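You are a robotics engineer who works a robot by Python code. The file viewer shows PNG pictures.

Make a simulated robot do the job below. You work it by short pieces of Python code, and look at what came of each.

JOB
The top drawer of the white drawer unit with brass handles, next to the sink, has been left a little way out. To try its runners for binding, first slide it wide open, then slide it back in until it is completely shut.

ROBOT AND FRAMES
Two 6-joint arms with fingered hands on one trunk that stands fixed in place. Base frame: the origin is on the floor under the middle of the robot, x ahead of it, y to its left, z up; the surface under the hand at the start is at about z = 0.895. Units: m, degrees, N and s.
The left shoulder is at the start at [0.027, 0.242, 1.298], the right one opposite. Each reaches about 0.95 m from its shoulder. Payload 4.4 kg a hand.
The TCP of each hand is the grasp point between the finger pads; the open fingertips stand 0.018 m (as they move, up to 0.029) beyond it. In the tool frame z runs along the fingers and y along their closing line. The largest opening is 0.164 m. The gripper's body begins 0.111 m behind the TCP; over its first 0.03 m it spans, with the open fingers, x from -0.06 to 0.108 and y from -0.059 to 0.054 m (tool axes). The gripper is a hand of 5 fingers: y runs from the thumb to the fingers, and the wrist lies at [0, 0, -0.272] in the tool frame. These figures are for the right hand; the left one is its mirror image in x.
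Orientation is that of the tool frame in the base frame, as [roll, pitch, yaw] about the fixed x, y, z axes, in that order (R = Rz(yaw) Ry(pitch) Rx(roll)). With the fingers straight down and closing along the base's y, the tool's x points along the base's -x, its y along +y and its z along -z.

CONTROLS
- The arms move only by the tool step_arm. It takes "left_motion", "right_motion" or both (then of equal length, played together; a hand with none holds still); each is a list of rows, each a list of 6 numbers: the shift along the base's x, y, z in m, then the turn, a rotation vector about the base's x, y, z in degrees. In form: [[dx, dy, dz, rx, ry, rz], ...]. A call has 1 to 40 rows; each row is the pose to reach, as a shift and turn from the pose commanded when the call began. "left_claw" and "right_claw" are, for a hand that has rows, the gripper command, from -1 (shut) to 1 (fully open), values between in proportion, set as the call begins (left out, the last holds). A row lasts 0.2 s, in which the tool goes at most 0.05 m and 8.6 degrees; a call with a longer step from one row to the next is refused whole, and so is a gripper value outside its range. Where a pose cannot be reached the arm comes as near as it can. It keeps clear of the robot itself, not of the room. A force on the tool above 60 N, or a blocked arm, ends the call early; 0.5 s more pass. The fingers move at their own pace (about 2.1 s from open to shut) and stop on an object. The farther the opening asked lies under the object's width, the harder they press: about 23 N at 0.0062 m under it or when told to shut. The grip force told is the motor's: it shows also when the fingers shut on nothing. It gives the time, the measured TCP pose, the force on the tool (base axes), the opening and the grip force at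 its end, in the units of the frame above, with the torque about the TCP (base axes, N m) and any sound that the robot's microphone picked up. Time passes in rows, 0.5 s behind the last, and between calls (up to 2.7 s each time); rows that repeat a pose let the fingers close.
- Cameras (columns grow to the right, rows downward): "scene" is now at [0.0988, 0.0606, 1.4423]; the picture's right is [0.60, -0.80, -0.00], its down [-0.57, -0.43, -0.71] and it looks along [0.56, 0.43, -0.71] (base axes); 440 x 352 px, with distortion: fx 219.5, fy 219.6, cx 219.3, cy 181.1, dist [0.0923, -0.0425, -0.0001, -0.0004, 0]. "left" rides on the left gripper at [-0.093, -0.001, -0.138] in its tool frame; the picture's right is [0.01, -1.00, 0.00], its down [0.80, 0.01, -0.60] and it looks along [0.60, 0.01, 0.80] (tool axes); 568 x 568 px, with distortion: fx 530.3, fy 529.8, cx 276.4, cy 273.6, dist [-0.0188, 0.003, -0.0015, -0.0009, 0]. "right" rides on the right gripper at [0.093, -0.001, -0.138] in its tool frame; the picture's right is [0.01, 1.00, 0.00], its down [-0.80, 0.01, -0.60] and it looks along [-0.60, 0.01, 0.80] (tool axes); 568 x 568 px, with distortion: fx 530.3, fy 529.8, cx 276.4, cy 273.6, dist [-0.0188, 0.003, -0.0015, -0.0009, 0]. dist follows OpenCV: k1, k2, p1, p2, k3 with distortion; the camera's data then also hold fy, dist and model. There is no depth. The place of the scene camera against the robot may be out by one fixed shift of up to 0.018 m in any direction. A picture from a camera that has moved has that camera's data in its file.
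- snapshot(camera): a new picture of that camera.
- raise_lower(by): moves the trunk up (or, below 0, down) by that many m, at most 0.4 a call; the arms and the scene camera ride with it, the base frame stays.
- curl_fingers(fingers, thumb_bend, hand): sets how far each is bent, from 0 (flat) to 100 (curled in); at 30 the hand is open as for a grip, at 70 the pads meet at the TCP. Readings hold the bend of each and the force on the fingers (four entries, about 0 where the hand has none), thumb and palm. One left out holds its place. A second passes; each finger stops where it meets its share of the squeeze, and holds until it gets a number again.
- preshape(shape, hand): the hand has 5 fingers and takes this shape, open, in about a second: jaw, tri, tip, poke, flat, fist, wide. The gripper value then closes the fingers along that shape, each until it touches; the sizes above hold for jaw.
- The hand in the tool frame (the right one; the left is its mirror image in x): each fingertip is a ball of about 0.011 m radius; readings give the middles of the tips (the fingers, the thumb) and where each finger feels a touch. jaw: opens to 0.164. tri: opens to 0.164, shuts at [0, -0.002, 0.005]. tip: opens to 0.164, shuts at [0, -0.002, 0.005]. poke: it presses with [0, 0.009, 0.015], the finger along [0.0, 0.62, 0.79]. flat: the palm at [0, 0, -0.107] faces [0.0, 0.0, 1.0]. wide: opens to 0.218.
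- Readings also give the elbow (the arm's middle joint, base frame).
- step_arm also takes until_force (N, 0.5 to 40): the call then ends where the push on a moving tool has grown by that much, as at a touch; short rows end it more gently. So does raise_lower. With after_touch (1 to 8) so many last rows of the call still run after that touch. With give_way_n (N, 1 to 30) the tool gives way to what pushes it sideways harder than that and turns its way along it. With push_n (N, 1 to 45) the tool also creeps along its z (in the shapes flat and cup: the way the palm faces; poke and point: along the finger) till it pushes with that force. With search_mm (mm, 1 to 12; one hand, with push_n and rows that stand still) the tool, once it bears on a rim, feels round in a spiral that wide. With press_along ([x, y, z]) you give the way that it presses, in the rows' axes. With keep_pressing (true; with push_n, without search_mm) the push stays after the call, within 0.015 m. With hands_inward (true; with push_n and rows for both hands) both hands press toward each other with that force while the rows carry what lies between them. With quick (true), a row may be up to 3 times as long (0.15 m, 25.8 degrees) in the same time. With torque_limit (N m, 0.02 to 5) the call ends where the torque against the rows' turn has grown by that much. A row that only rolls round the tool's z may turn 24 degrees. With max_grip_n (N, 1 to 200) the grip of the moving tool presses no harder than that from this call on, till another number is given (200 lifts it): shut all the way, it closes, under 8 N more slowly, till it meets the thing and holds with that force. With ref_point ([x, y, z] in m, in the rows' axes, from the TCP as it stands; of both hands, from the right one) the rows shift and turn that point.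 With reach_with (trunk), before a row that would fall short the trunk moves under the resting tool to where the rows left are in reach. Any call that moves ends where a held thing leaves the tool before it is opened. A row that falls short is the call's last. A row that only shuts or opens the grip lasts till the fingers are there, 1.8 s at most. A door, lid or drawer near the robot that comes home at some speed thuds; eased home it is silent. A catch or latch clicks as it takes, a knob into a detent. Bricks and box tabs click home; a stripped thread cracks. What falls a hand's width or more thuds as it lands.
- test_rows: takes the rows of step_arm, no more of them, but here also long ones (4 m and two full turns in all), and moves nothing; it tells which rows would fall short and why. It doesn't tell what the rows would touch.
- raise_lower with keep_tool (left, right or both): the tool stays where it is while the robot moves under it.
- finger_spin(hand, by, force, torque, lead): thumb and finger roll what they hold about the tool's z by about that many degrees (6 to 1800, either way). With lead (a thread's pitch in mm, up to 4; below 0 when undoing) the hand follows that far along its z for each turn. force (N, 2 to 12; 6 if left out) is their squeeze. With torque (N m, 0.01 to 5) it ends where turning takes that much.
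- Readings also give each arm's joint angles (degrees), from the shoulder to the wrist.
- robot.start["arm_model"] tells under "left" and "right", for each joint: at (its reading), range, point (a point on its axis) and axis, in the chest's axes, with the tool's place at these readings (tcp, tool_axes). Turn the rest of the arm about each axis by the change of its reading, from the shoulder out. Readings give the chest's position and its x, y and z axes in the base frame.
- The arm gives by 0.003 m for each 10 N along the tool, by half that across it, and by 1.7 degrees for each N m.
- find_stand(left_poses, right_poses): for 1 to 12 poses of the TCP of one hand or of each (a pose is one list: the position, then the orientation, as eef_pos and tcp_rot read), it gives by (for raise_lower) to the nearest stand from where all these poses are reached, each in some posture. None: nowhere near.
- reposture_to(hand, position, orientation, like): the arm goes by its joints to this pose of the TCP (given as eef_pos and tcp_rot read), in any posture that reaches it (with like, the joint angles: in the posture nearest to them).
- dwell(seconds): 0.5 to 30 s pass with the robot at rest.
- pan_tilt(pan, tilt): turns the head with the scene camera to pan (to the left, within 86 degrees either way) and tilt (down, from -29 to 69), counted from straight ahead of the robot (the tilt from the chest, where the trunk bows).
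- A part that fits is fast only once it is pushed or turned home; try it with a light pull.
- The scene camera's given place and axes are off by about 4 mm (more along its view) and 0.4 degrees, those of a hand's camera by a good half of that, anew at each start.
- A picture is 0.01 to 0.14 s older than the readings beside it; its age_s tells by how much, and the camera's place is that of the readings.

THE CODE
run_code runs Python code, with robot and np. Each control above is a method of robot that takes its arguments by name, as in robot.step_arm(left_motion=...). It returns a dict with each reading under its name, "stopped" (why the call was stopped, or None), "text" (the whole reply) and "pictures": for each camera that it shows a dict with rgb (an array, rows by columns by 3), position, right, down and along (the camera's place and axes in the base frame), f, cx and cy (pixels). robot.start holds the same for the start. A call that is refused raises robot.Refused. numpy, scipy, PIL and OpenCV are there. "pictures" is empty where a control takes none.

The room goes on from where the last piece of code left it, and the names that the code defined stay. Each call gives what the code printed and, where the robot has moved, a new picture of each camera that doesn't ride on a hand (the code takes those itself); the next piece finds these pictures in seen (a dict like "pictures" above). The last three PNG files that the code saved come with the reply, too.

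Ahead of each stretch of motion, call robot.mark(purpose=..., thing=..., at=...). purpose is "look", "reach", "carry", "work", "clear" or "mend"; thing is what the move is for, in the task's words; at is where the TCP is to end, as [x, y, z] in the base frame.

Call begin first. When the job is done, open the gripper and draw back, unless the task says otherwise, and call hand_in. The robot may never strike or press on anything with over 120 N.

Request:
begin()

```text
The code runs in /workdir/runs/start0.
clock: 0.0
left_eef_pos: [0.4124, 0.4595, 0.9577]
left_tcp_rot: [-179.9, -0.1, -180.0]
left_wrist_force: [0.3, -1.0, 0.4]
left_torque: [0.0, -0.03, -0.01]
left_width: 0.1637
left_grip_force: 0.0
left_shape: jaw
left_bend: [30.0, 30.0]
left_finger forces: [0.0, 0.1, 0.0, 0.1, 0.1, 0.0]
left_fingertips: [[-0.0435, 0.0933, 0.006], [-0.014, 0.0931, 0.0058], [0.0138, 0.0929, 0.0058], [0.0427, 0.0926, 0.0065], [-0.0003, -0.0969, 0.0032]]
left_joint angles: [11.3, 61.3, 0.0, 110.3, 66.3, -109.0, 112.2]
left_elbow: [0.1037, 0.5499, 1.1366]
right_eef_pos: [0.6617, -0.2414, 0.961]
right_tcp_rot: [-179.8, -0.1, -180.0]
right_wrist_force: [0.5, 0.8, 0.5]
right_torque: [-0.01, -0.05, 0.03]
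right_width: 0.1638
right_grip_force: 0.1
right_shape: jaw
right_bend: [30.0, 30.0]
right_finger forces: [0.1, 0.1, 0.0, 0.0, 0.0, 0.0]
right_fingertips: [[0.0429, 0.0924, 0.0063], [0.0142, 0.0934, 0.0072], [-0.0143, 0.0921, 0.0072], [-0.0432, 0.0923, 0.0073], [-0.0005, -0.0956, 0.0042]]
right_joint angles: [55.2, 15.6, 0.0, 60.7, 17.8, -113.5, -81.1]
right_elbow: [0.3464, -0.2806, 1.1311]
trunk travel left (down, up): [-0.55, 0.192]
chest position: [0.0121, 0.002, 1.2975]
chest axes: [[0.9999, 0.0, -0.0165], [0.0, 1.0, -0.0021], [0.0165, 0.0021, 0.9999]]
head pan, tilt: [37.2, 44.7]
at 0 s; pictures: scene
```

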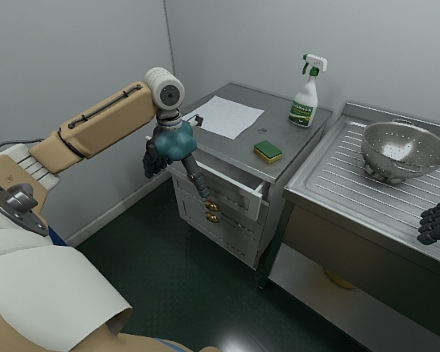

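```python
from PIL import Image
import cv2, json
print(robot.start.keys())
def save(p,name,scale=1,crop=None):
    im=Image.fromarray(np.asarray(p['rgb']).astype(np.uint8))
    if crop: im=im.crop(crop)
    im=im.resize((int(im.width*scale),int(im.height*scale)),Image.LANCZOS)
    im.save(name)
def info(p): return {k:(np.round(v,4).tolist() if not isinstance(v,(str,type(None))) else v) for k,v in p.items() if k!='rgb'}
s0=robot.snapshot(camera='scene'); print(s0['text'])
S0=s0['pictures']['scene']; print(info(S0))
l0=robot.snapshot(camera='left'); L0=l0['pictures']['left']; print(info(L0))
r0=robot.snapshot(camera='right'); R0=r0['pictures']['right']; print(info(R0))
save(S0,'s0.png',5,(130,90,330,290))
save(L0,'l0.png',1.5)
save(R0,'r0.png',1.5)
print(robot.start['arm_model'])
```

```text
dict_keys(['stopped', 'text', 'clock', 'left_eef_pos', 'left_tcp_rot', 'left_wrist_force', 'left_torque', 'left_width', 'left_grip_force', 'left_shape', 'left_bend', 'left_finger forces', 'left_fingertips', 'left_joint angles', 'left_elbow', 'right_eef_pos', 'right_tcp_rot', 'right_wrist_force', 'right_torque', 'right_width', 'right_grip_force', 'right_shape', 'right_bend', 'right_finger forces', 'right_fingertips', 'right_joint angles', 'right_elbow', 'trunk travel left (down, up)', 'chest position', 'chest axes', 'head pan, tilt', 'pictures', 'arm_model'])
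taken
{'position': [0.0988, 0.0606, 1.4423], 'right': [0.6041, -0.7969, -0.0022], 'down': [-0.5652, -0.4265, -0.7062], 'along': [0.5618, 0.4278, -0.7081], 'f': 219.5, 'cx': 219.3, 'cy': 181.1, 'fy': 219.6, 'dist': [0.0923, -0.0425, -0.0001, -0.0004, 0.0], 'model': 'radial', 'age_s': 0.104}
{'position': [0.5062, 0.4585, 1.0955], 'right': [-0.0108, -0.9999, 0.0024], 'down': [-0.8004, 0.01, 0.5995], 'along': [-0.5995, 0.0045, -0.8003], 'f': 530.3, 'cx': 276.4, 'cy': 273.6, 'fy': 529.8, 'dist': [-0.0188, 0.003, -0.0015, -0.0009, 0.0], 'model': 'radial', 'age_s': 0.104}
{'position': [0.5683, -0.2433, 1.0982], 'right': [-0.014, 0.9999, -0.0038], 'down': [0.8006, 0.0135, 0.5991], 'along': [0.5991, 0.0053, -0.8006], 'f': 530.3, 'cx': 276.4, 'cy': 273.6, 'fy': 529.8, 'dist': [-0.0188, 0.003, -0.0015, -0.0009, 0.0], 'model': 'radial', 'age_s': 0.106}
{'left': {'at': [11.28, 61.34, 0.0, 110.35, 66.34, -108.95, 112.2], 'range': [[-66.0, 170.0], [-23.0, 147.0], [0.0, 0.0], [2.0, 144.0], [-164.0, 164.0], [-115.0, 115.0], [-172.0, 172.0]], 'point': [[0.0116, 0.1676, 0.0014], [0.0158, 0.2395, 0.002], [0.031, 0.3322, -0.0472], [0.0966, 0.5469, -0.156], [0.202, 0.5341, -0.1316], [0.3948, 0.4545, -0.0556], [0.3959, 0.4546, -0.1106]], 'axis': [[0.0019, -0.9547, -0.2976], [0.9795, -0.0582, 0.193], [0.0, 0.0, 0.0], [0.1418, -0.4818, -0.8647], [-0.8685, 0.3586, -0.3422], [-0.3781, -0.9257, -0.0104], [-0.021, -0.0026, 0.9998]], 'slides': [False, False, False, False, False, False, False], 'tcp': [0.4005, 0.4552, -0.3275], 'tool_axes': [[-0.9998, 0.0005, -0.021], [0.0004, 1.0, 0.0026], [0.021, 0.0026, -0.9998]]}, 'right': {'at': [55.17, 15.57, 0.0, 60.71, 17.77, -113.55, -81.1], 'range': [[-66.0, 170.0], [-23.0, 147.0], [0.0, 0.0], [2.0, 144.0], [-164.0, 164.0], [-115.0, 115.0], [-172.0, 172.0]],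 'point': [[0.0116, -0.1732, 0.0007], [0.029, -0.2425, 0.0094], [0.1164, -0.2574, -0.0488], [0.3379, -0.2847, -0.1603], [0.4452, -0.2774, -0.1432], [0.6442, -0.246, -0.0501], [0.6454, -0.2459, -0.1051]], 'axis': [[-0.0019, -0.956, 0.2935], [-0.566, -0.2409, -0.7884], [0.0, 0.0, 0.0], [0.0214, -0.9603, 0.2781], [0.8968, 0.1414, 0.4192], [0.1553, -0.9879, 0.001], [0.0215, 0.0024, -0.9998]], 'slides': [False, False, False, False, False, False, False], 'tcp': [0.6501, -0.2454, -0.3221], 'tool_axes': [[-0.9998, -0.0006, -0.0215], [-0.0006, 1.0, 0.0024], [0.0215, 0.0024, -0.9998]]}}
at 0 s; pictures: s0.png, l0.png, r0.png
```

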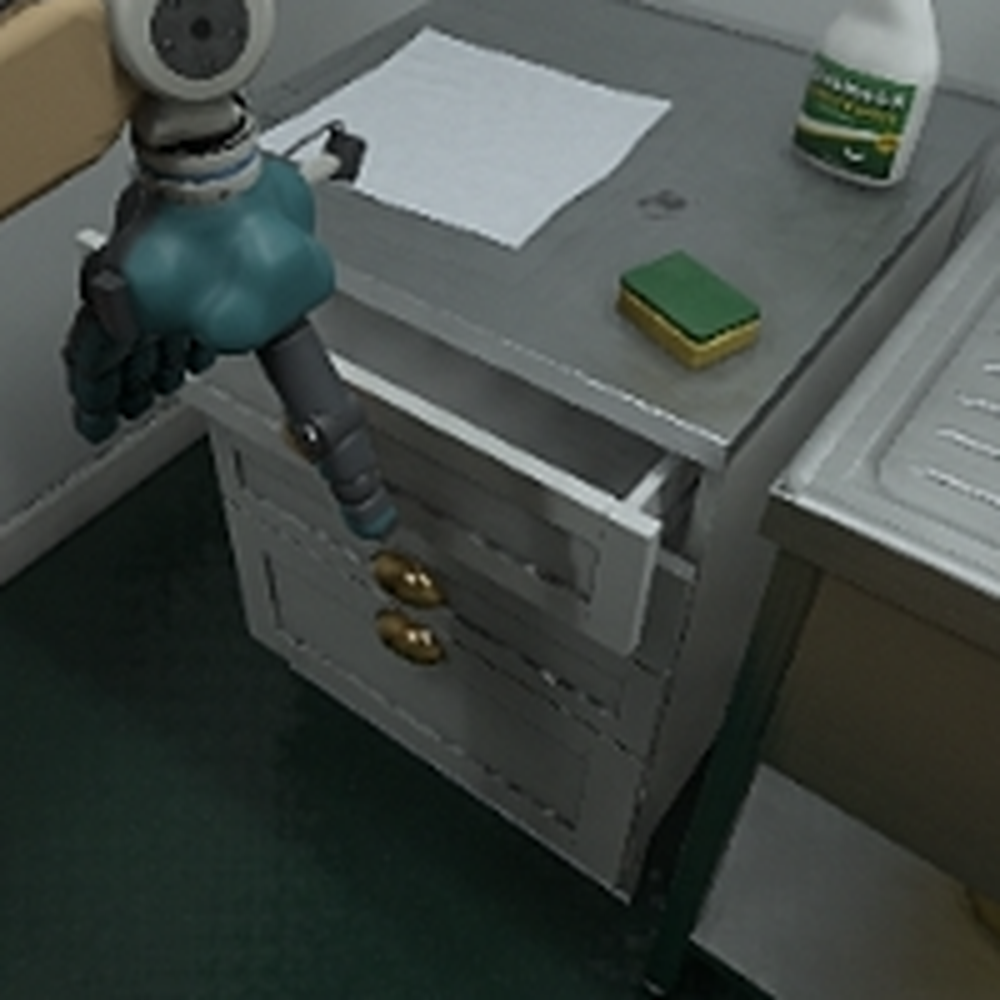

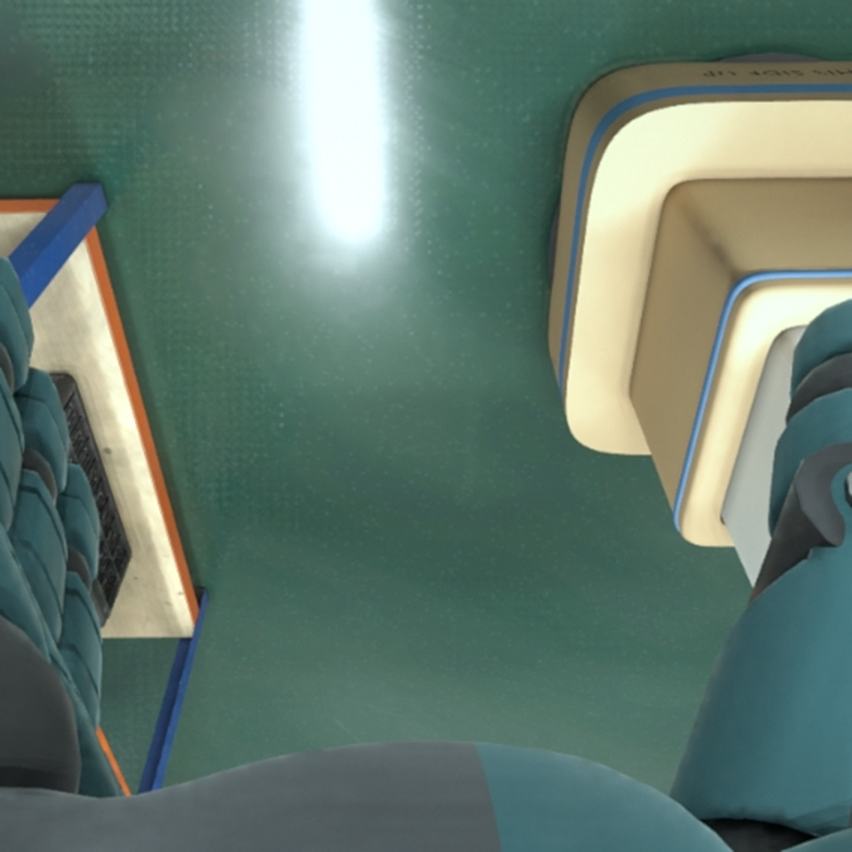

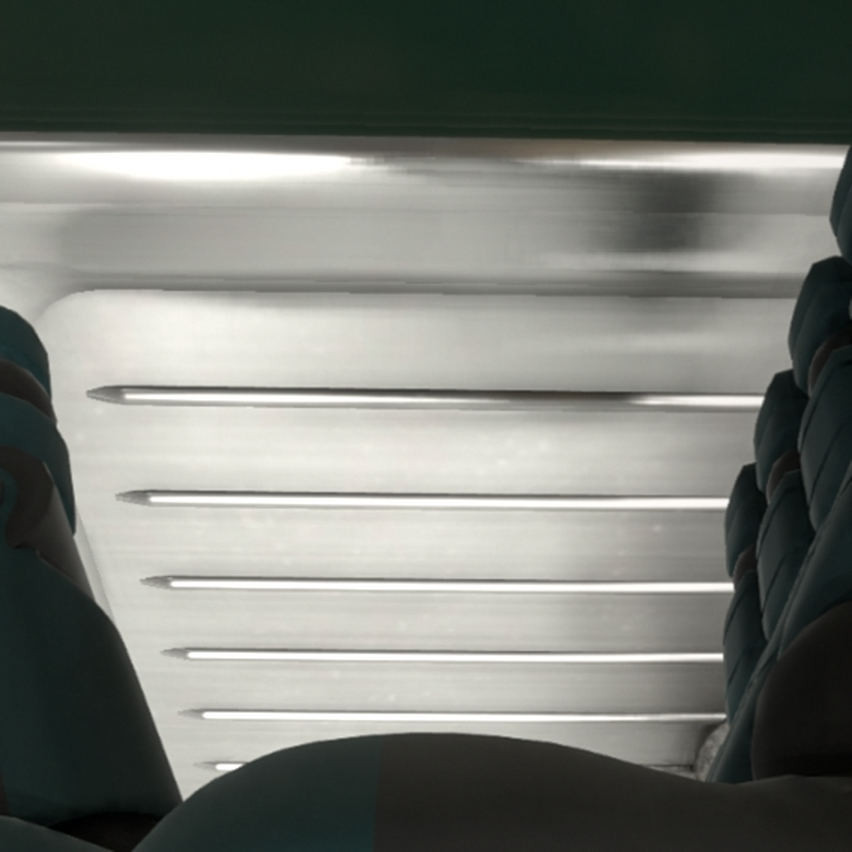

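```python
def ray(p,u,v):
    K=np.array([[p['f'],0,p['cx']],[0,p.get('fy',p['f']),p['cy']],[0,0,1]])
    x,y=cv2.undistortPoints(np.array([[[u,v]]],float),K,np.array(p['dist'],float))[0,0]
    d=x*np.array(p['right'])+y*np.array(p['down'])+np.array(p['along'])
    return np.array(p['position']),d/np.linalg.norm(d)
def hit(p,u,v,ax,val):
    o,d=ray(p,u,v); return o+d*(val-o[ax])/d[ax]
def proj(p,P):
    P=np.atleast_2d(P)-np.array(p['position'])
    Q=np.c_[P@np.array(p['right']),P@np.array(p['down']),P@np.array(p['along'])]
    K=np.array([[p['f'],0,p['cx']],[0,p.get('fy',p['f']),p['cy']],[0,0,1]])
    return cv2.projectPoints(Q,np.zeros(3),np.zeros(3),K,np.array(p['dist'],float))[0][:,0]
c=lambda u,v:(130+u/5-.5,90+v/5-.5)
for nm,(u,v) in dict(topFR=(725,448),topBR=(997,105),topFmid=(335,268),sinkFL=(778,488),drTR=(660,520),drTL=(85,235),drBR=(632,655),botR=(628,898),botL=(252,632),sinkfoot=(652,990),h2=(408,578),h3=(410,637),h1=(300,440)).items():
    print(nm,[np.round(hit(S0,*c(u,v),2,z),3).tolist() for z in (0.895,0.85,0.8,0.1,0)])
# average several frames
fr=[robot.snapshot(camera='scene')['pictures']['scene']['rgb'].astype(float) for i in range(6)]
A=dict(S0); A['rgb']=np.clip(255*(np.mean(fr,0)/255)**0.7,0,255)
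save(A,'a.png',12,(170,150,250,230))
save(A,'b.png',2.5)
```

```text
topFR [[0.658, 0.242, 0.895], [0.704, 0.257, 0.85], [0.756, 0.273, 0.8], [1.471, 0.505, 0.1], [1.573, 0.538, 0.0]]
topBR [[1.258, 0.255, 0.895], [1.353, 0.271, 0.85], [1.459, 0.289, 0.8], [2.941, 0.538, 0.1], [3.153, 0.573, 0.0]]
topFmid [[0.656, 0.606, 0.895], [0.702, 0.651, 0.85], [0.753, 0.7, 0.8], [1.465, 1.397, 0.1], [1.567, 1.497, 0.0]]
sinkFL [[0.645, 0.195, 0.895], [0.69, 0.206, 0.85], [0.74, 0.219, 0.8], [1.438, 0.391, 0.1], [1.538, 0.416, 0.0]]
drTR [[0.571, 0.244, 0.895], [0.61, 0.259, 0.85], [0.653, 0.276, 0.8], [1.257, 0.511, 0.1], [1.343, 0.545, 0.0]]
drTL [[0.561, 0.809, 0.895], [0.599, 0.871, 0.85], [0.641, 0.939, 0.8], [1.231, 1.897, 0.1], [1.316, 2.034, 0.0]]
drBR [[0.467, 0.205, 0.895], [0.497, 0.216, 0.85], [0.531, 0.23, 0.8], [1.001, 0.414, 0.1], [1.069, 0.44, -0.0]]
botR [[0.34, 0.133, 0.895], [0.36, 0.139, 0.85], [0.382, 0.146, 0.8], [0.691, 0.239, 0.1], [0.735, 0.252, 0.0]]
botL [[0.343, 0.397, 0.895], [0.363, 0.424, 0.85], [0.385, 0.455, 0.8], [0.697, 0.885, 0.1], [0.741, 0.946, 0.0]]
sinkfoot [[0.31, 0.103, 0.895], [0.328, 0.106, 0.85], [0.347, 0.11, 0.8], [0.617, 0.165, 0.1], [0.656, 0.172, 0.0]]
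h2 [[0.432, 0.347, 0.895], [0.459, 0.371, 0.85], [0.49, 0.397, 0.8], [0.915, 0.763, 0.1], [0.976, 0.816, 0.0]]
h3 [[0.397, 0.318, 0.895], [0.422, 0.339, 0.85], [0.449, 0.362, 0.8], [0.83, 0.691, 0.1], [0.885, 0.738, 0.0]]
h1 [[0.483, 0.487, 0.895], [0.515, 0.522, 0.85], [0.55, 0.561, 0.8], [1.042, 1.107, 0.1], [1.112, 1.185, 0.0]]
at 0 s; pictures: a.png, b.png
```

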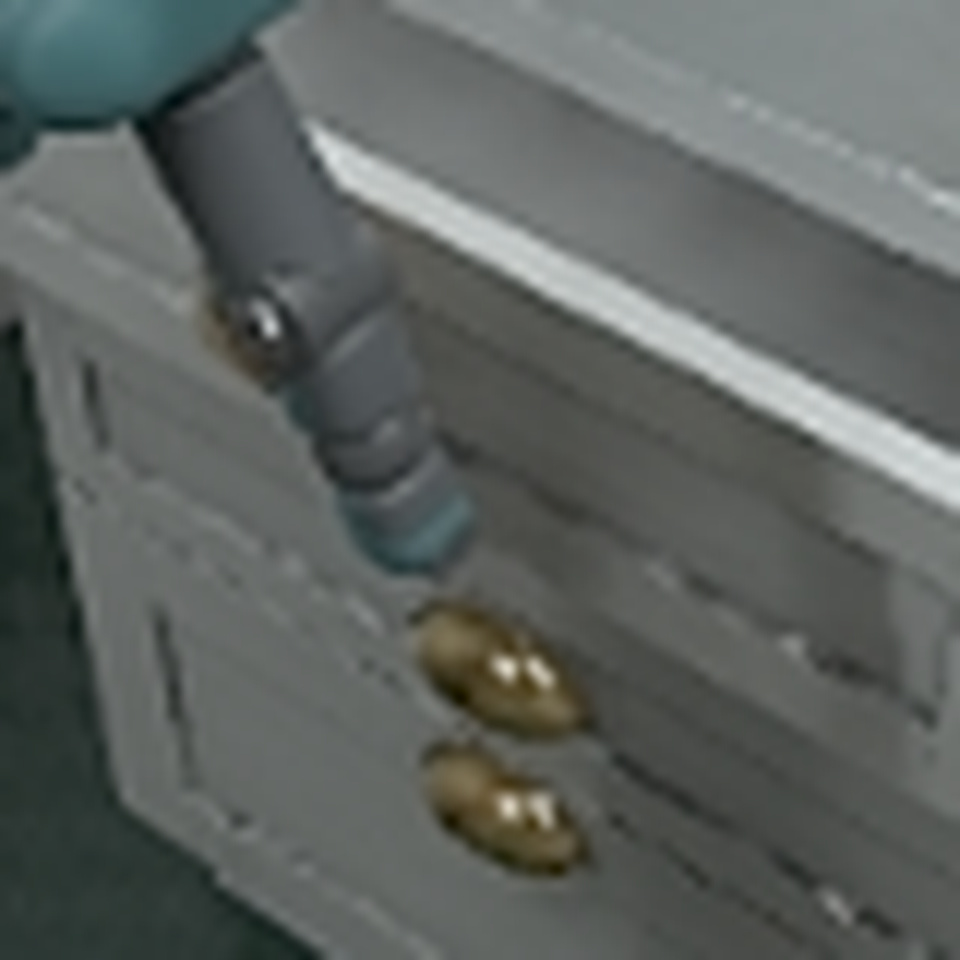

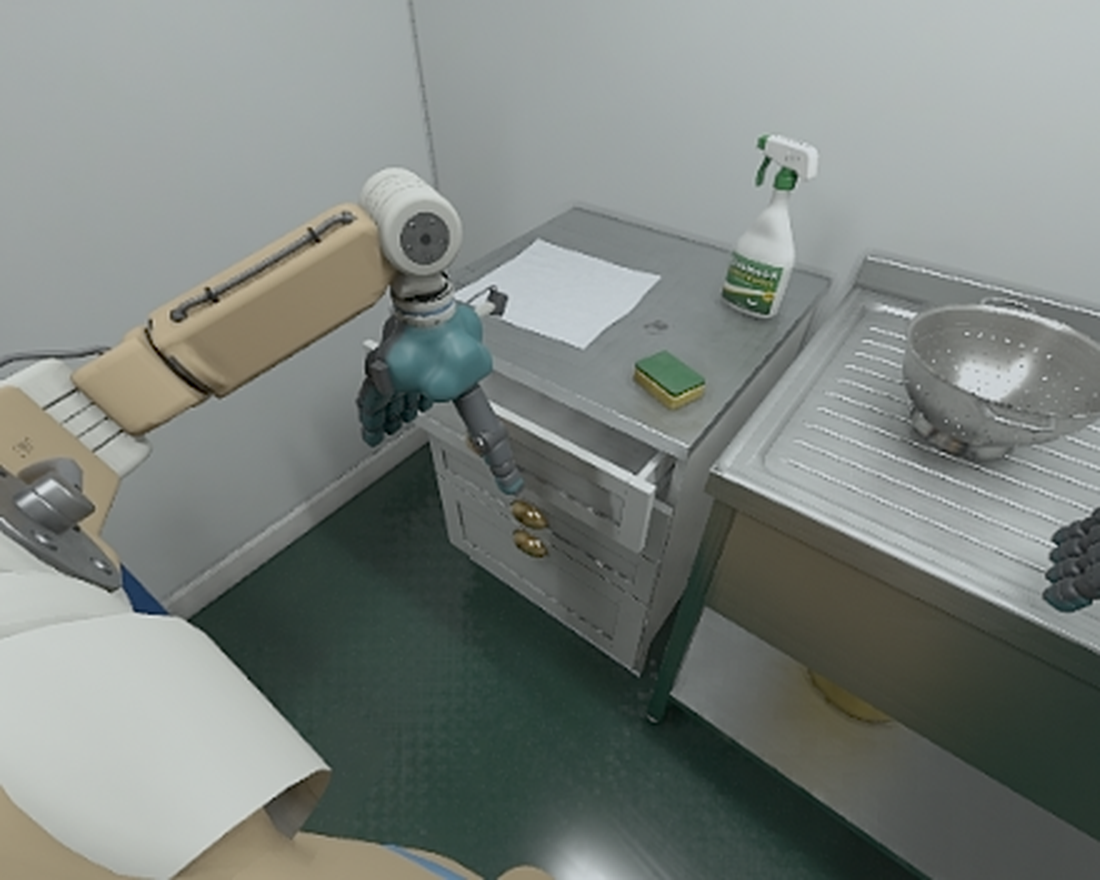

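```python
from scipy.spatial.transform import Rotation as Rot, Slerp
for nm,(u,v) in dict(post1=(100,195),post2=(203,590),shelfc=(192,636)).items():
    print(nm,[np.round(hit(L0,u/1.5,v/1.5,2,z),3).tolist() for z in (0,0.15)])
def Rtool(kind,pitch=0,yaw=0):
    z=np.array([1.,0,0]); y=np.array([0,0,1.]) if kind=='down' else np.array([0,0,-1.])
    R=np.c_[np.cross(y,z),y,z]
    return Rot.from_euler('z',yaw,degrees=True)*Rot.from_euler('y',pitch,degrees=True)*Rot.from_matrix(R)
def rpy(R): return R.as_euler('xyz',degrees=True)
cur=robot.start
P0=np.array(cur['left_eef_pos']); Rc=Rot.from_euler('xyz',cur['left_tcp_rot'],degrees=True)
for kind in('down','up'):
  for pitch in (0,10,20):
    R=Rtool(kind,pitch)
    rv=(R*Rc.inv()).as_rotvec(degrees=True)
    pts=[[0.42,0.56,0.78],[0.58,0.56,0.78],[0.4,0.56,0.78],[0.2,0.56,0.78],[0.4,0.56,0.78],[0.67,0.56,0.78]]
    rows=[list(np.array(p)-P0)+list(rv) for p in pts]
    print(kind,pitch,np.round(rpy(R)),robot.test_rows(left_motion=rows)['text'])
    print('   ',robot.find_stand(left_poses=[list(p)+list(rpy(R)) for p in pts])['text'])
```

```text
post1 [[0.077, 0.911, 0.0], [0.135, 0.849, 0.15]]
post2 [[-0.776, 0.909, 0.0], [-0.6, 0.847, 0.15]]
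shelfc [[-0.928, 0.959, 0.0], [-0.731, 0.891, 0.15]]
down 0 [90.  0. 90.] left hand would fall short: row 1, 2, 3, 4, 5, 6 (row 1: joint 6 at its end (1 is at the shoulder); short by 0.036 m and 21.0 degrees; the last pose is in reach with the trunk moved by -0.15 m; with reach_with the robot looks for a place from which the rows are in reach)
left fingertips at the last pose, as now bent (base frame): [[0.674, 0.516, 0.875], [0.674, 0.545, 0.875], [0.674, 0.573, 0.875], [0.674, 0.602, 0.875], [0.671, 0.559, 0.685]]
    by: -0.2
down 10 [100.   0.  90.] left hand would fall short: row 1, 2, 3, 4, 5, 6 (row 1: the arm can't take that pose from this posture; short by 0.032 m and 18.0 degrees; another posture of the arm reaches the last pose; with reach_with the robot looks for a place from which the rows are in reach)
left fingertips at the last pose, as now bent (base frame): [[0.69, 0.516, 0.872], [0.69, 0.545, 0.872], [0.69, 0.573, 0.872], [0.69, 0.602, 0.872], [0.654, 0.559, 0.686]]
    by: -0.1
down 20 [110.   0.  90.] left hand would fall short: row 1, 2, 3, 4, 5 (row 1: the arm can't take that pose from this posture; short by 0.02 m and 10.0 degrees; another posture of the arm reaches the last pose; with reach_with the robot looks for a place from which the rows are in reach)
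left fingertips at the last pose, as now bent (base frame): [[0.705, 0.516, 0.867], [0.705, 0.545, 0.867], [0.705, 0.573, 0.867], [0.705, 0.602, 0.867], [0.638, 0.559, 0.69]]
    by: -0.1
up 0 [-90.   0. -90.] left hand would fall short: row 1, 2, 3, 4, 5, 6 (row 1: joint 4 at its end (1 is at the shoulder); short by 0.042 m and 25.0 degrees; the last pose is in reach with the trunk moved by -0.15 m; with reach_with the robot looks for a place from which the rows are in reach)
left fingertips at the last pose, as now bent (base frame): [[0.674, 0.602, 0.689], [0.674, 0.573, 0.689], [0.674, 0.545, 0.689], [0.674, 0.516, 0.689], [0.671, 0.559, 0.879]]
    by: -0.2
up 10 [-100.    0.  -90.] left hand would fall short: row 1, 2, 3, 4, 5, 6 (row 1: joint 4 at its end (1 is at the shoulder); short by 0.026 m and 15.0 degrees; another posture of the arm reaches the last pose; with reach_with the robot looks for a place from which the rows are in reach)
left fingertips at the last pose, as now bent (base frame): [[0.658, 0.602, 0.689], [0.658, 0.573, 0.689], [0.658, 0.545, 0.689], [0.658, 0.516, 0.689], [0.688, 0.559, 0.877]]
    by: -0.1
up 20 [-110.    0.  -90.] left hand would fall short: row 1, 3, 4, 5 (row 1: joint 4 at its end (1 is at the shoulder); short by 0.004 m and 2.0 degrees; another posture of the arm reaches the last pose; with reach_with the robot looks for a place from which the rows are in reach)
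left fingertips at the last pose, as now bent (base frame): [[0.642, 0.602, 0.692], [0.642, 0.573, 0.692], [0.642, 0.545, 0.692], [0.642, 0.516, 0.692], [0.704, 0.559, 0.872]]
    by: -0.1
at 0 s; pictures: scene
```

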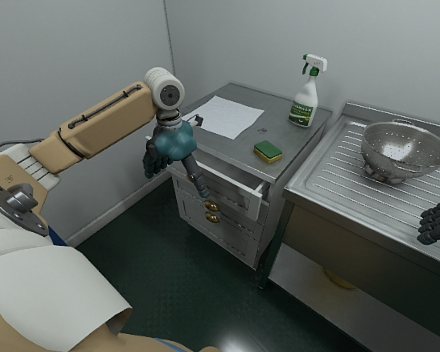

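```python
from scipy.optimize import least_squares
AM=robot.start['arm_model']
def fk(q,side='left',chest=None,axes=None):
    m=AM[side]; R=np.eye(3); t=np.zeros(3); pts=[]
    for i in range(7):
        p=np.array(m['point'][i]); a=np.array(m['axis'][i]); pts.append(R@p+t)
        if np.linalg.norm(a)<.5: continue
        Ri=Rot.from_rotvec(a/np.linalg.norm(a)*np.radians(q[i]-m['at'][i])).as_matrix()
        t=R@(p-Ri@p)+t; R=R@Ri
    T=R@np.array(m['tcp'])+t; A=R@np.array(m['tool_axes']).T
    C=np.array(axes).T
    return C@T+chest, C@A, [C@p+chest for p in pts]
ch=np.array(cur['chest position']); ax=cur['chest axes']
print(fk(cur['left_joint angles'],'left',ch,ax)[:2])
idx=[0,1,3,4,5,6]
def ik(P,R,q0,chest,axes=ax,side='left',lim=False):
    def f(x):
        q=np.zeros(7); q[idx]=x
        T,A,_=fk(q,side,chest,axes)
        return np.r_[T-P,0.3*(Rot.from_matrix(A)*R.inv()).as_rotvec()]
    r=least_squares(f,np.array(q0)[idx])
    q=np.zeros(7); q[idx]=r.x
    return q,np.linalg.norm(r.fun)
def sim(path,q,chest,every=1):
    for i,(P,R) in enumerate(path):
        q,e=ik(P,R,q,chest)
        if i%every==0 or i==len(path)-1:
            pts=fk(q,'left',chest,ax)[2]
            print(np.round(P,2),np.round(q[idx]),round(e,4),'elb',np.round(pts[3],2))
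    return q
for kind in('down','up'):
  for dz,pitch in ((-0.2,0),(-0.3,0),(-0.2,10)):
    print(kind,dz,pitch)
    R=Rtool(kind,pitch); sl=Slerp([0,1],Rot.concatenate([Rc,R]))
    P1=np.array([0.42,0.56,0.78])
    path=[(P0+(P1-P0)*s,sl(s)) for s in np.linspace(0,1,21)]
    q=sim(path,cur['left_joint angles'],ch+[0,0,dz],4)
    print(' -')
    q1=sim([(np.array([x,0.56,0.78]),R) for x in np.arange(0.42,0.68,0.04)],q,ch+[0,0,dz],3)
    q1=sim([(np.array([x,0.56,0.78]),R) for x in np.arange(0.42,0.15,-0.04)],q,ch+[0,0,dz],2)
```

```text
(array([0.40715396, 0.4566584 , 0.96231594]), array([[-1.00004946e+00, -3.16806219e-04,  3.81312518e-03],
       [-3.03545712e-04,  1.00000540e+00,  6.45282975e-04],
       [-3.81459527e-03,  6.34827487e-04, -1.00005476e+00]]))
down -0.2 0
[0.41 0.46 0.96] [  32.   77.  107.   89. -121.  120.] 0.0 elb [0.16 0.57 1.06]
[0.41 0.48 0.92] [  3. 110. 124.  89. -75. 113.] 0.0014 elb [0.06 0.57 1.22]
[0.42 0.5  0.89] [-12. 110. 136.  53. -66. 124.] 0.0277 elb [0.05 0.57 1.22]
[0.42 0.52 0.85] [-41. 110. 139.  -3. -61. 144.] 0.0253 elb [0.05 0.58 1.2 ]
[0.42 0.54 0.82] [-77. 136. 125. -44. -83. 181.] 0.0 elb [0.18 0.53 1.21]
[0.42 0.56 0.78] [-108.  159.   97.  -39. -114.  192.] 0.0 elb [0.26 0.47 1.08]
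 -
[0.42 0.56 0.78] [-108.  159.   97.  -39. -114.  192.] 0.0 elb [0.26 0.47 1.08]
[0.54 0.56 0.78] [-103.  166.   85.  -30.  -99.  200.] 0.0 elb [0.29 0.44 1.08]
[0.66 0.56 0.78] [-105.  174.   64.  -23.  -81.  208.] 0.0 elb [0.31 0.4  1.06]
[0.42 0.56 0.78] [-108.  159.   97.  -39. -114.  192.] 0.0 elb [0.26 0.47 1.08]
[0.34 0.56 0.78] [-116.  157.  101.  -45. -124.  189.] 0.0 elb [0.23 0.49 1.06]
[0.26 0.56 0.78] [-126.  157.  101.  -47. -135.  187.] 0.0 elb [0.2  0.51 1.02]
[0.18 0.56 0.78] [-140.  159.   98.  -44. -146.  189.] 0.0 elb [0.17 0.51 0.98]
down -0.3 0
[0.41 0.46 0.96] [  49.   74.   99.   92. -136.  122.] 0.0 elb [0.21 0.55 0.99]
[0.41 0.48 0.92] [ 19. 111. 118.  99. -89. 107.] 0.0011 elb [0.05 0.57 1.13]
[0.42 0.5  0.89] [ 10. 110. 132.  74. -80. 111.] 0.0458 elb [0.06 0.57 1.13]
[0.42 0.52 0.85] [-18. 110. 145.  23. -74. 129.] 0.0707 elb [0.05 0.58 1.11]
[0.42 0.54 0.82] [-55. 110. 134. -42. -69. 154.] 0.0524 elb [0.04 0.58 1.1 ]
[0.42 0.56 0.78] [-78. 125. 114. -69. -86. 175.] 0.0 elb [0.11 0.56 1.11]
 -
[0.42 0.56 0.78] [-78. 125. 114. -69. -86. 175.] 0.0 elb [0.11 0.56 1.11]
[0.54 0.56 0.78] [-81. 149. 101. -48. -89. 189.] 0.0 elb [0.24 0.49 1.1 ]
[0.66 0.56 0.78] [-85. 164.  81. -34. -79. 202.] 0.0 elb [0.3  0.43 1.07]
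[0.42 0.56 0.78] [-78. 125. 114. -69. -86. 175.] 0.0 elb [0.11 0.56 1.11]
[0.34 0.56 0.78] [-81. 111. 116. -83. -85. 171.] 0.0081 elb [0.03 0.58 1.09]
[0.26 0.56 0.78] [-94. 111. 116. -89. -97. 171.] 0.0086 elb [0.02 0.58 1.09]
[0.18 0.56 0.78] [-117.  123.  114.  -88. -121.  170.] 0.0 elb [0.08 0.58 1.06]
down -0.2 10
[0.41 0.46 0.96] [  32.   77.  107.   89. -121.  120.] 0.0 elb [0.16 0.57 1.06]
[0.41 0.48 0.92] [  7. 104. 122.  89. -82. 110.] 0.0 elb [0.06 0.58 1.19]
[0.42 0.5  0.89] [ -9. 110. 133.  62. -65. 116.] 0.0279 elb [0.06 0.57 1.22]
[0.42 0.52 0.85] [-34. 110. 138.  11. -57. 134.] 0.0362 elb [0.05 0.58 1.21]
[0.42 0.54 0.82] [-58. 110. 127. -43. -53. 157.] 0.0088 elb [0.04 0.58 1.2 ]
[0.42 0.56 0.78] [ -43.   71.  109. -101.  -25.  166.] 0.0 elb [-0.11  0.56  1.02]
 -
[0.42 0.56 0.78] [ -43.   71.  109. -101.  -25.  166.] 0.0 elb [-0.11  0.56  1.02]
[0.54 0.56 0.78] [-19.  59.  99. -99.  -5. 157.] 0.0 elb [-0.04  0.54  0.92]
[0.66 0.56 0.78] [  3.  48.  81. -93.   9. 141.] 0.0 elb [0.07 0.51 0.87]
[0.42 0.56 0.78] [ -43.   71.  109. -101.  -25.  166.] 0.0 elb [-0.11  0.56  1.02]
[0.34 0.56 0.78] [ -58.   77.  112. -103.  -40.  171.] 0.0 elb [-0.13  0.57  1.08]
[0.26 0.56 0.78] [ -71.   77.  112. -110.  -52.  175.] 0.0 elb [-0.15  0.56  1.12]
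[0.18 0.56 0.78] [ -79.   72.  110. -120.  -59.  180.] 0.0 elb [-0.19  0.53  1.14]
up -0.2 0
[0.41 0.46 0.96] [  32.   77.  107.   89. -121.  120.] 0.0 elb [0.16 0.57 1.06]
[0.41 0.48 0.92] [ -4. 111. 104. 119. -67. 113.] 0.0273 elb [0.06 0.57 1.22]
[0.42 0.5  0.89] [-23. 111.  96. 145. -44.  94.] 0.0724 elb [0.05 0.58 1.21]
[0.42 0.52 0.85] [-54. 111.  99. 232. -37.  14.] 0.0605 elb [0.04 0.58 1.2 ]
[0.42 0.54 0.82] [-75. 122. 107. 275. -66. -10.] 0.0 elb [0.1  0.57 1.21]
[0.42 0.56 0.78] [-108.  159.   97.  321. -114.   12.] 0.0 elb [0.26 0.47 1.08]
 -
[0.42 0.56 0.78] [-108.  159.   97.  321. -114.   12.] 0.0 elb [0.26 0.47 1.08]
[0.54 0.56 0.78] [-103.  166.   85.  330.  -99.   20.] 0.0 elb [0.29 0.44 1.08]
[0.66 0.56 0.78] [-105.  174.   64.  337.  -81.   28.] 0.0 elb [0.31 0.4  1.06]
[0.42 0.56 0.78] [-108.  159.   97.  321. -114.   12.] 0.0 elb [0.26 0.47 1.08]
[0.34 0.56 0.78] [-116.  157.  101.  315. -124.    9.] 0.0 elb [0.23 0.49 1.06]
[0.26 0.56 0.78] [-126.  157.  101.  313. -135.    7.] 0.0 elb [0.2  0.51 1.02]
[0.18 0.56 0.78] [-140.  159.   98.  316. -146.    9.] 0.0 elb [0.17 0.51 0.98]
up -0.3 0
[0.41 0.46 0.96] [  49.   74.   99.   92. -136.  122.] 0.0 elb [0.21 0.55 0.99]
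[0.41 0.48 0.92] [ 12. 111.  99. 121. -84. 116.] 0.0254 elb [0.06 0.57 1.13]
[0.42 0.5  0.89] [ -2. 111.  89. 135. -66. 109.] 0.0884 elb [0.06 0.57 1.12]
[0.42 0.52 0.85] [-39. 111.  84. 199. -48.  54.] 0.1183 elb [0.05 0.58 1.1 ]
[0.42 0.54 0.82] [-63. 111. 105. 264. -59.  -5.] 0.0684 elb [0.04 0.58 1.1 ]
[0.42 0.56 0.78] [-78. 125. 114. 291. -86.  -5.] 0.0 elb [0.11 0.56 1.11]
 -
[0.42 0.56 0.78] [-78. 125. 114. 291. -86.  -5.] 0.0 elb [0.11 0.56 1.11]
[0.54 0.56 0.78] [-81. 149. 101. 312. -89.   9.] 0.0 elb [0.24 0.49 1.1 ]
[0.66 0.56 0.78] [-85. 164.  81. 326. -79.  22.] 0.0 elb [0.3  0.43 1.07]
[0.42 0.56 0.78] [-78. 125. 114. 291. -86.  -5.] 0.0 elb [0.11 0.56 1.11]
[0.34 0.56 0.78] [-81. 111. 116. 277. -85.  -9.] 0.0081 elb [0.03 0.58 1.09]
[0.26 0.56 0.78] [-95. 111. 116. 271. -97.  -9.] 0.0086 elb [0.02 0.58 1.09]
[0.18 0.56 0.78] [-117.  123.  114.  272. -121.  -10.] 0.0 elb [0.08 0.58 1.06]
up -0.2 10
[0.41 0.46 0.96] [  32.   77.  107.   89. -121.  120.] 0.0 elb [0.16 0.57 1.06]
[0.41 0.48 0.92] [ -3. 111. 105. 117. -68. 116.] 0.0216 elb [0.06 0.57 1.22]
[0.42 0.5  0.89] [-19. 111.  98. 134. -47. 107.] 0.0661 elb [0.05 0.58 1.21]
[0.42 0.52 0.85] [-47. 111.  98. 213. -28.  36.] 0.0718 elb [0.05 0.58 1.2 ]
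[0.42 0.54 0.82] [-63. 111. 109. 268. -44.  -9.] 0.02 elb [0.04 0.58 1.2 ]
[0.42 0.56 0.78] [-43.  71. 109. 259. -25. -14.] 0.0 elb [-0.11  0.56  1.02]
 -
[0.42 0.56 0.78] [-43.  71. 109. 259. -25. -14.] 0.0 elb [-0.11  0.56  1.02]
[0.54 0.56 0.78] [-19.  59.  99. 262.  -5. -23.] 0.0 elb [-0.04  0.54  0.92]
[0.66 0.56 0.78] [  3.  48.  81. 267.   9. -39.] 0.0 elb [0.07 0.51 0.87]
[0.42 0.56 0.78] [-43.  71. 109. 259. -25. -14.] 0.0 elb [-0.11  0.56  1.02]
[0.34 0.56 0.78] [-58.  77. 112. 257. -40.  -9.] 0.0 elb [-0.13  0.57  1.08]
[0.26 0.56 0.78] [-71.  77. 112. 250. -52.  -5.] 0.0 elb [-0.15  0.56  1.12]
[0.18 0.56 0.78] [-79.  72. 110. 240. -59.  -0.] 0.0 elb [-0.19  0.53  1.14]
at 0 s; pictures: none, as the robot has not moved
```

```python
rg=np.array(AM['left']['range'])[idx]
def ikb(P,R,q0,chest,axes=ax):
    def f(x):
        q=np.zeros(7); q[idx]=x
        T,A,_=fk(q,'left',chest,axes)
        return np.r_[T-P,0.3*(Rot.from_matrix(A)*R.inv()).as_rotvec()]
    r=least_squares(f,np.clip(np.array(q0)[idx],rg[:,0]+1,rg[:,1]-1),bounds=(rg[:,0],rg[:,1]),max_nfev=40)
    q=np.zeros(7); q[idx]=r.x
    return q,np.linalg.norm(r.fun)
# position-only analysis for wrist centre
import time
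t=time.time()
for dz in (-0.05,-0.1,-0.15,-0.2,-0.25):
  for pitch,yaw in ((0,0),(10,0),(20,0),(0,15),(10,15)):
    R=Rtool('down',pitch,yaw); q=np.array([0,45,0,60,-90,10,130.])
    out=[]
    for x in (0.67,0.57,0.47,0.37,0.27,0.17):
        q,e=ikb(np.array([x,0.56,0.78]),R,q,ch+[0,0,dz]); out.append(f"{np.round(q[idx]).astype(int).tolist()}{'' if e<.002 else ' X%.3f'%e}")
    print(dz,pitch,yaw,*out)
print(time.time()-t)
```

```text
-0.05 0 0 [21, 32, 27, -7, 43, 36] [-1, 34, 56, 1, 35, 34] [-16, 37, 69, 9, 37, 28] [-29, 38, 76, 15, 43, 24] [-39, 38, 77, 17, 52, 23] [-47, 37, 73, 17, 64, 24]
-0.05 10 0 [14, 35, 48, -24, 23, 56] [-5, 38, 68, -13, 19, 50] [-20, 41, 80, 5, 21, 36] [-34, 44, 86, 17, 28, 26] [-45, 44, 88, 21, 39, 22] [-54, 43, 84, 20, 51, 23]
-0.05 20 0 [12, 38, 58, -71, 16, 105] [-6, 42, 76, -68, 11, 108] [-22, 47, 88, -24, 8, 70] [-37, 50, 95, 20, 15, 28] [-50, 51, 96, 28, 26, 20] [-60, 49, 94, 25, 38, 20]
-0.05 0 15 [12, 26, 51, -144, -23, 172] X0.014 [-4, 28, 68, -141, -23, 172] X0.004 [-18, 30, 80, -138, -27, 172] X0.002 [-32, 31, 88, -137, -32, 172] X0.009 [-44, 31, 93, -137, -38, 172] X0.024 [-55, 29, 96, -138, -44, 172] X0.047
-0.05 10 15 [10, 29, 59, -129, -8, 160] [-6, 32, 78, -104, -9, 139] [-21, 34, 89, -109, -14, 147] [-35, 36, 96, -121, -20, 161] [-47, 36, 98, -131, -29, 172] X0.003 [-59, 35, 101, -133, -36, 172] X0.027
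-0.1 0 0 [12, 35, 50, -7, 29, 41] [-5, 39, 70, 5, 26, 34] [-21, 42, 81, 18, 30, 24] [-34, 44, 87, 25, 38, 19] [-46, 44, 88, 27, 48, 18] [-55, 43, 84, 24, 61, 20]
-0.1 10 0 [9, 39, 61, -36, 15, 73] [-8, 43, 79, -14, 12, 57] [-24, 48, 90, 20, 15, 27] [-39, 51, 96, 34, 25, 15] [-52, 52, 97, 35, 37, 14] [-62, 50, 94, 30, 49, 17]
-0.1 20 0 [9, 42, 68, -95, 16, 134] [-9, 48, 85, -97, 10, 144] [-26, 54, 97, -7, 2, 60] [-42, 59, 103, 53, 14, 3] [-57, 61, 105, 50, 28, 5] [-66, 57, 100, 38, 40, 13] X0.009
-0.1 0 15 [10, 29, 61, -138, -17, 169] [-7, 32, 79, -124, -18, 158] [-22, 34, 90, -122, -23, 160] [-36, 36, 96, -127, -30, 167] [-48, 37, 100, -132, -39, 172] X0.007 [-60, 35, 102, -133, -46, 172] X0.031
-0.1 10 15 [8, 33, 71, -52, -7, 86] [-9, 36, 88, -56, -11, 95] [-24, 40, 99, -77, -15, 119] [-39, 43, 105, -99, -21, 144] [-53, 44, 107, -117, -30, 163] [-64, 42, 106, -127, -39, 172] X0.010
-0.15 0 0 [8, 39, 63, -8, 20, 46] [-9, 44, 80, 14, 19, 30] [-25, 48, 91, 32, 25, 16] [-40, 51, 96, 40, 35, 11] [-53, 52, 98, 39, 47, 11] [-62, 50, 94, 34, 60, 15]
-0.15 10 0 [7, 43, 72, -59, 11, 101] [-11, 49, 88, -14, 6, 63] [-28, 56, 98, 48, 13, 6] [-45, 61, 104, 56, 26, 1] [-59, 62, 105, 53, 40, 3] [-66, 56, 99, 39, 52, 12] X0.016
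-0.15 20 0 [8, 46, 77, -111, 19, 156] [-11, 55, 92, -118, 11, 172] [-30, 64, 104, -66, -5, 128] [-50, 73, 110, -98, -22, 165] [-66, 75, 112, -108, -37, 172] X0.003 [-66, 58, 109, -123, -36, 172] X0.062
-0.15 0 15 [7, 33, 72, -107, -12, 140] [-10, 36, 89, -95, -16, 133] [-25, 40, 100, -100, -22, 142] [-40, 43, 106, -110, -30, 154] [-53, 44, 107, -121, -40, 166] [-65, 42, 108, -128, -49, 172] X0.014
-0.15 10 15 [6, 36, 80, -20, -13, 57] [-11, 42, 96, -33, -16, 77] [-27, 47, 107, -56, -20, 105] [-44, 52, 114, -80, -26, 133] [-59, 53, 115, -100, -35, 153] [-66, 46, 109, -124, -43, 172] X0.022
-0.2 0 0 [6, 43, 73, -10, 13, 53] [-12, 50, 89, 30, 13, 20] [-29, 56, 99, 53, 23, 2] [-46, 62, 105, 58, 37, 0] [-60, 63, 106, 54, 51, 3] [-66, 55, 98, 41, 62, 11] X0.018
-0.2 10 0 [5, 48, 79, -92, 10, 139] [-13, 56, 95, -98, -1, 154] [-33, 66, 105, -100, -16, 163] [-53, 75, 111, -102, -35, 169] [-66, 73, 113, -110, -47, 172] X0.013 [-66, 56, 109, -125, -47, 172] X0.073
-0.2 20 0 [7, 51, 83, -120, 22, 171] [-12, 63, 95, -110, 10, 172] X0.015 [-36, 78, 110, -63, -13, 137] [-65, 99, 116, -80, -46, 166] [-66, 78, 113, -106, -41, 172] X0.039 [-66, 60, 110, -121, -40, 172] X0.091
-0.2 0 15 [5, 37, 82, -65, -12, 102] [-11, 42, 97, -67, -18, 110] [-28, 48, 108, -80, -25, 127] [-45, 53, 114, -93, -35, 144] [-60, 54, 116, -107, -45, 158] [-66, 46, 109, -125, -53, 172] X0.025
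-0.2 10 15 [5, 41, 88, -9, -20, 50] [-12, 48, 103, -23, -23, 73] [-30, 57, 114, -46, -27, 104] [-49, 65, 121, -69, -36, 132] [-66, 67, 123, -88, -46, 149] X0.003 [-66, 49, 111, -119, -47, 169] X0.056
-0.25 0 0 [4, 48, 81, -17, 6, 65] [-14, 57, 96, 61, 11, -4] [-34, 67, 106, 75, 27, -11] [-54, 76, 112, 76, 46, -9] [-66, 73, 111, 65, 58, -3] X0.013 [-66, 59, 99, 44, 67, 11] X0.052
-0.25 10 0 [4, 53, 86, -117, 11, 170] [-16, 65, 101, -34, -5, 99] [-40, 82, 111, -82, -26, 158] [-66, 98, 116, -85, -56, 168] X0.006 [-66, 76, 113, -108, -52, 172] X0.045 [-66, 59, 110, -123, -52, 172] X0.098
-0.25 20 0 [7, 57, 86, -115, 24, 172] X0.010 [-14, 73, 98, -100, 7, 172] X0.025 [-55, 111, 113, -66, -40, 166] X0.002 [-66, 102, 117, -78, -52, 165] X0.037 [-66, 80, 114, -102, -46, 170] X0.075 [-66, 62, 110, -120, -45, 172] X0.123
-0.25 0 15 [5, 41, 89, -38, -16, 79] [-12, 49, 104, -49, -22, 98] [-31, 58, 115, -65, -32, 121] [-50, 67, 122, -80, -45, 140] [-66, 66, 123, -95, -55, 153] X0.006 [-66, 49, 111, -121, -57, 170] X0.057
-0.25 10 15 [6, 46, 94, -2, -26, 49] [-13, 57, 109, -17, -29, 75] [-34, 71, 121, -42, -36, 112] [-60, 90, 127, -62, -57, 143] [-66, 71, 127, -82, -52, 144] X0.034 [-66, 51, 115, -113, -49, 163] X0.088
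4.566770792007446
at 0 s; pictures: none, as the robot has not moved
```

```python
qr=np.array(cur['right_joint angles']); Tr,Ar,_=fk(qr,'right',ch,ax)
for dz in (0,-0.03,-0.05,-0.1):
    q,e=ik(Tr,Rot.from_matrix(Ar),qr,ch+[0,0,dz],side='right'); print(dz,np.round(q,1),e)
for dz in (0,-0.03):
  for pitch,yaw in ((0,0),(5,0),(10,0),(15,0),(0,10),(10,10)):
    R=Rtool('down',pitch,yaw); q=np.array([0,35,0,50,0,30,40.])
    out=[]
    for x in (0.68,0.65,0.57,0.42,0.27,0.12):
        q,e=ikb(np.array([x,0.56,0.78]),R,q,ch+[0,0,dz]); out.append(f"{np.round(q[idx]).astype(int).tolist()}{'' if e<.002 else ' X%.3f'%e}")
    print(dz,pitch,yaw,*out)
q0=np.array(cur['left_joint angles'])
for dz in (0,-0.1):
  q1,e=ikb(np.array([0.40,0.56,0.78]),Rtool('down',0,0),np.array([-20,35,0,70,10,30,30.]),ch+[0,0,dz]); print(q1,e)
  for s in np.linspace(0,1,11):
    T,A,pts=fk(q0+(q1-q0)*s,'left',ch+[0,0,dz],ax); print(round(s,1),np.round(T,3),np.round(A[:,2],2))
for nm,(u,v) in dict(sinkback=(858,288),unitBR=(832,279),unitBL=(577,204),plinthL=(471,557)).items():
    print(nm,[np.round(hit(S0,u/2.5-.5,v/2.5-.5,2,z),3).tolist() for z in (0.91,0.895,0.87,0)])
print([np.round(hit(R0,u/1.5,v/1.5,2,0.895),3) for u,v in ((50,132),(800,143))])
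```

```text
0 [  55.2   15.6    0.    60.7   17.8 -113.5  -81.1] 0.0
-0.03 [  57.2   16.5    0.    61.9   18.9 -116.7  -80.4] 1.8400773361312055e-06
-0.05 [  58.7   17.2    0.    62.4   19.7 -118.7  -80. ] 7.055381563210008e-10
-0.1 [  63.    18.8    0.    62.5   21.6 -123.1  -79. ] 1.4991758601030684e-07
0 0 0 [29, 29, 10, -7, 50, 32] X0.027 [26, 30, 10, -6, 53, 32] X0.014 [24, 30, 2, -5, 67, 32] X0.012 [11, 31, 2, -2, 84, 32] X0.045 [-3, 32, 2, 1, 98, 32] X0.054 [-16, 31, 2, 4, 109, 31] X0.037
0 5 0 [29, 30, 10, -12, 46, 36] X0.014 [27, 31, 10, -11, 50, 36] [24, 31, 2, -9, 64, 34] X0.026 [11, 33, 2, -5, 81, 34] X0.060 [-3, 33, 2, -2, 96, 33] X0.068 [-16, 32, 2, 2, 106, 32] X0.051
0 10 0 [30, 31, 10, -17, 43, 41] [32, 32, 2, -16, 51, 39] X0.010 [25, 33, 2, -13, 61, 38] X0.040 [11, 34, 2, -9, 79, 36] X0.074 [-3, 34, 2, -4, 93, 34] X0.083 [-17, 33, 2, -1, 104, 33] X0.066
0 15 0 [22, 33, 30, -28, 29, 54] [14, 33, 42, -29, 25, 58] [-1, 36, 61, -23, 20, 57] [-24, 39, 77, -1, 23, 39] [-41, 41, 82, 11, 36, 28] [-53, 39, 75, 12, 54, 27]
0 0 10 [29, 26, 10, 7, 46, 20] X0.013 [27, 26, 10, 7, 50, 21] [24, 27, 2, 6, 64, 23] X0.027 [11, 27, 2, 8, 81, 25] X0.062 [-2, 28, 2, 10, 95, 27] X0.071 [-16, 27, 2, 12, 106, 29] X0.054
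0 10 10 [20, 28, 35, 2, 23, 26] [12, 29, 45, 5, 20, 25] [-2, 30, 63, 15, 17, 18] [-24, 33, 79, 26, 22, 10] [-41, 34, 83, 25, 35, 13] [-53, 32, 77, 20, 54, 18]
-0.03 0 0 [29, 31, 10, -8, 51, 34] X0.009 [31, 31, 2, -8, 59, 33] [24, 32, 2, -6, 69, 33] X0.030 [11, 33, 2, -3, 86, 33] X0.064 [-3, 33, 2, 1, 100, 33] X0.073 [-16, 32, 2, 5, 111, 33] X0.055
-0.03 5 0 [24, 32, 23, -13, 41, 40] [15, 33, 38, -11, 35, 41] [-1, 35, 57, -5, 30, 39] [-23, 38, 74, 9, 34, 29] [-40, 39, 78, 15, 47, 24] [-51, 37, 70, 14, 66, 25]
-0.03 10 0 [19, 33, 36, -21, 29, 50] [12, 34, 46, -20, 26, 51] [-3, 37, 63, -12, 22, 48] [-25, 40, 79, 8, 27, 32] [-43, 41, 83, 17, 40, 25] [-54, 39, 76, 15, 59, 25]
-0.03 15 0 [17, 35, 44, -36, 22, 66] [10, 36, 53, -37, 19, 69] [-4, 38, 68, -28, 16, 65] [-26, 43, 84, 5, 19, 37] [-45, 44, 88, 18, 33, 25] [-58, 42, 82, 16, 52, 24]
-0.03 0 10 [23, 27, 25, 9, 38, 20] [14, 28, 39, 12, 33, 18] [-1, 29, 58, 19, 30, 13] [-22, 31, 75, 26, 35, 10] [-39, 32, 79, 25, 47, 12] [-50, 31, 72, 22, 65, 18]
-0.03 10 10 [15, 30, 48, 3, 15, 27] [9, 31, 56, 8, 13, 24] [-5, 33, 71, 23, 12, 12] [-26, 36, 86, 36, 19, 3] [-44, 37, 90, 32, 33, 8] [-57, 35, 84, 25, 51, 16]
[-18.64687305  33.38019982   0.          60.16749845   7.25667462
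  48.51373161  27.70927485] 8.375743109750444e-13
0.0 [0.407 0.457 0.962] [ 0.  0. -1.]
0.1 [0.463 0.468 0.924] [ 0.2  -0.04 -0.98]
0.2 [0.509 0.493 0.893] [ 0.39 -0.03 -0.92]
0.3 [0.542 0.526 0.868] [ 0.55  0.02 -0.84]
0.4 [0.56  0.562 0.848] [ 0.68  0.09 -0.73]
0.5 [0.563 0.594 0.832] [ 0.78  0.16 -0.6 ]
0.6 [0.552 0.616 0.82 ] [ 0.86  0.2  -0.47]
0.7 [0.529 0.625 0.809] [ 0.92  0.21 -0.33]
0.8 [0.495 0.618 0.799] [ 0.96  0.18 -0.21]
0.9 [0.453 0.596 0.789] [ 0.99  0.11 -0.1 ]
1.0 [0.4  0.56 0.78] [1. 0. 0.]
[-30.44303739  43.43263272   0.          85.66041524  23.73047507
  34.93251013  20.2997833 ] 2.128584579783093e-12
0.0 [0.407 0.457 0.862] [ 0.  0. -1.]
0.1 [0.447 0.459 0.827] [ 0.17 -0.05 -0.98]
0.2 [0.481 0.471 0.799] [ 0.34 -0.06 -0.94]
0.3 [0.507 0.489 0.778] [ 0.49 -0.05 -0.87]
0.4 [0.523 0.511 0.763] [ 0.63 -0.01 -0.77]
0.5 [0.528 0.533 0.755] [ 0.75  0.03 -0.66]
0.6 [0.523 0.553 0.753] [ 0.84  0.06 -0.54]
0.7 [0.507 0.567 0.755] [ 0.91  0.08 -0.4 ]
0.8 [0.48  0.574 0.761] [ 0.96  0.08 -0.26]
0.9 [0.445 0.571 0.769] [ 0.99  0.05 -0.13]
1.0 [0.4  0.56 0.78] [1. 0. 0.]
sinkback [[1.221, 0.185, 0.91], [1.253, 0.189, 0.895], [1.306, 0.195, 0.87], [3.14, 0.399, 0.0]]
unitBR [[1.229, 0.235, 0.91], [1.261, 0.24, 0.895], [1.314, 0.248, 0.87], [3.161, 0.533, 0.0]]
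unitBL [[1.246, 0.847, 0.91], [1.278, 0.87, 0.895], [1.332, 0.906, 0.87], [3.206, 2.192, 0.0]]
plinthL [[0.334, 0.353, 0.91], [0.34, 0.361, 0.895], [0.351, 0.375, 0.87], [0.735, 0.854, 0.0]]
[array([ 0.634, -0.336,  0.895]), array([ 0.633, -0.145,  0.895])]
at 0 s; pictures: none, as the robot has not moved
```

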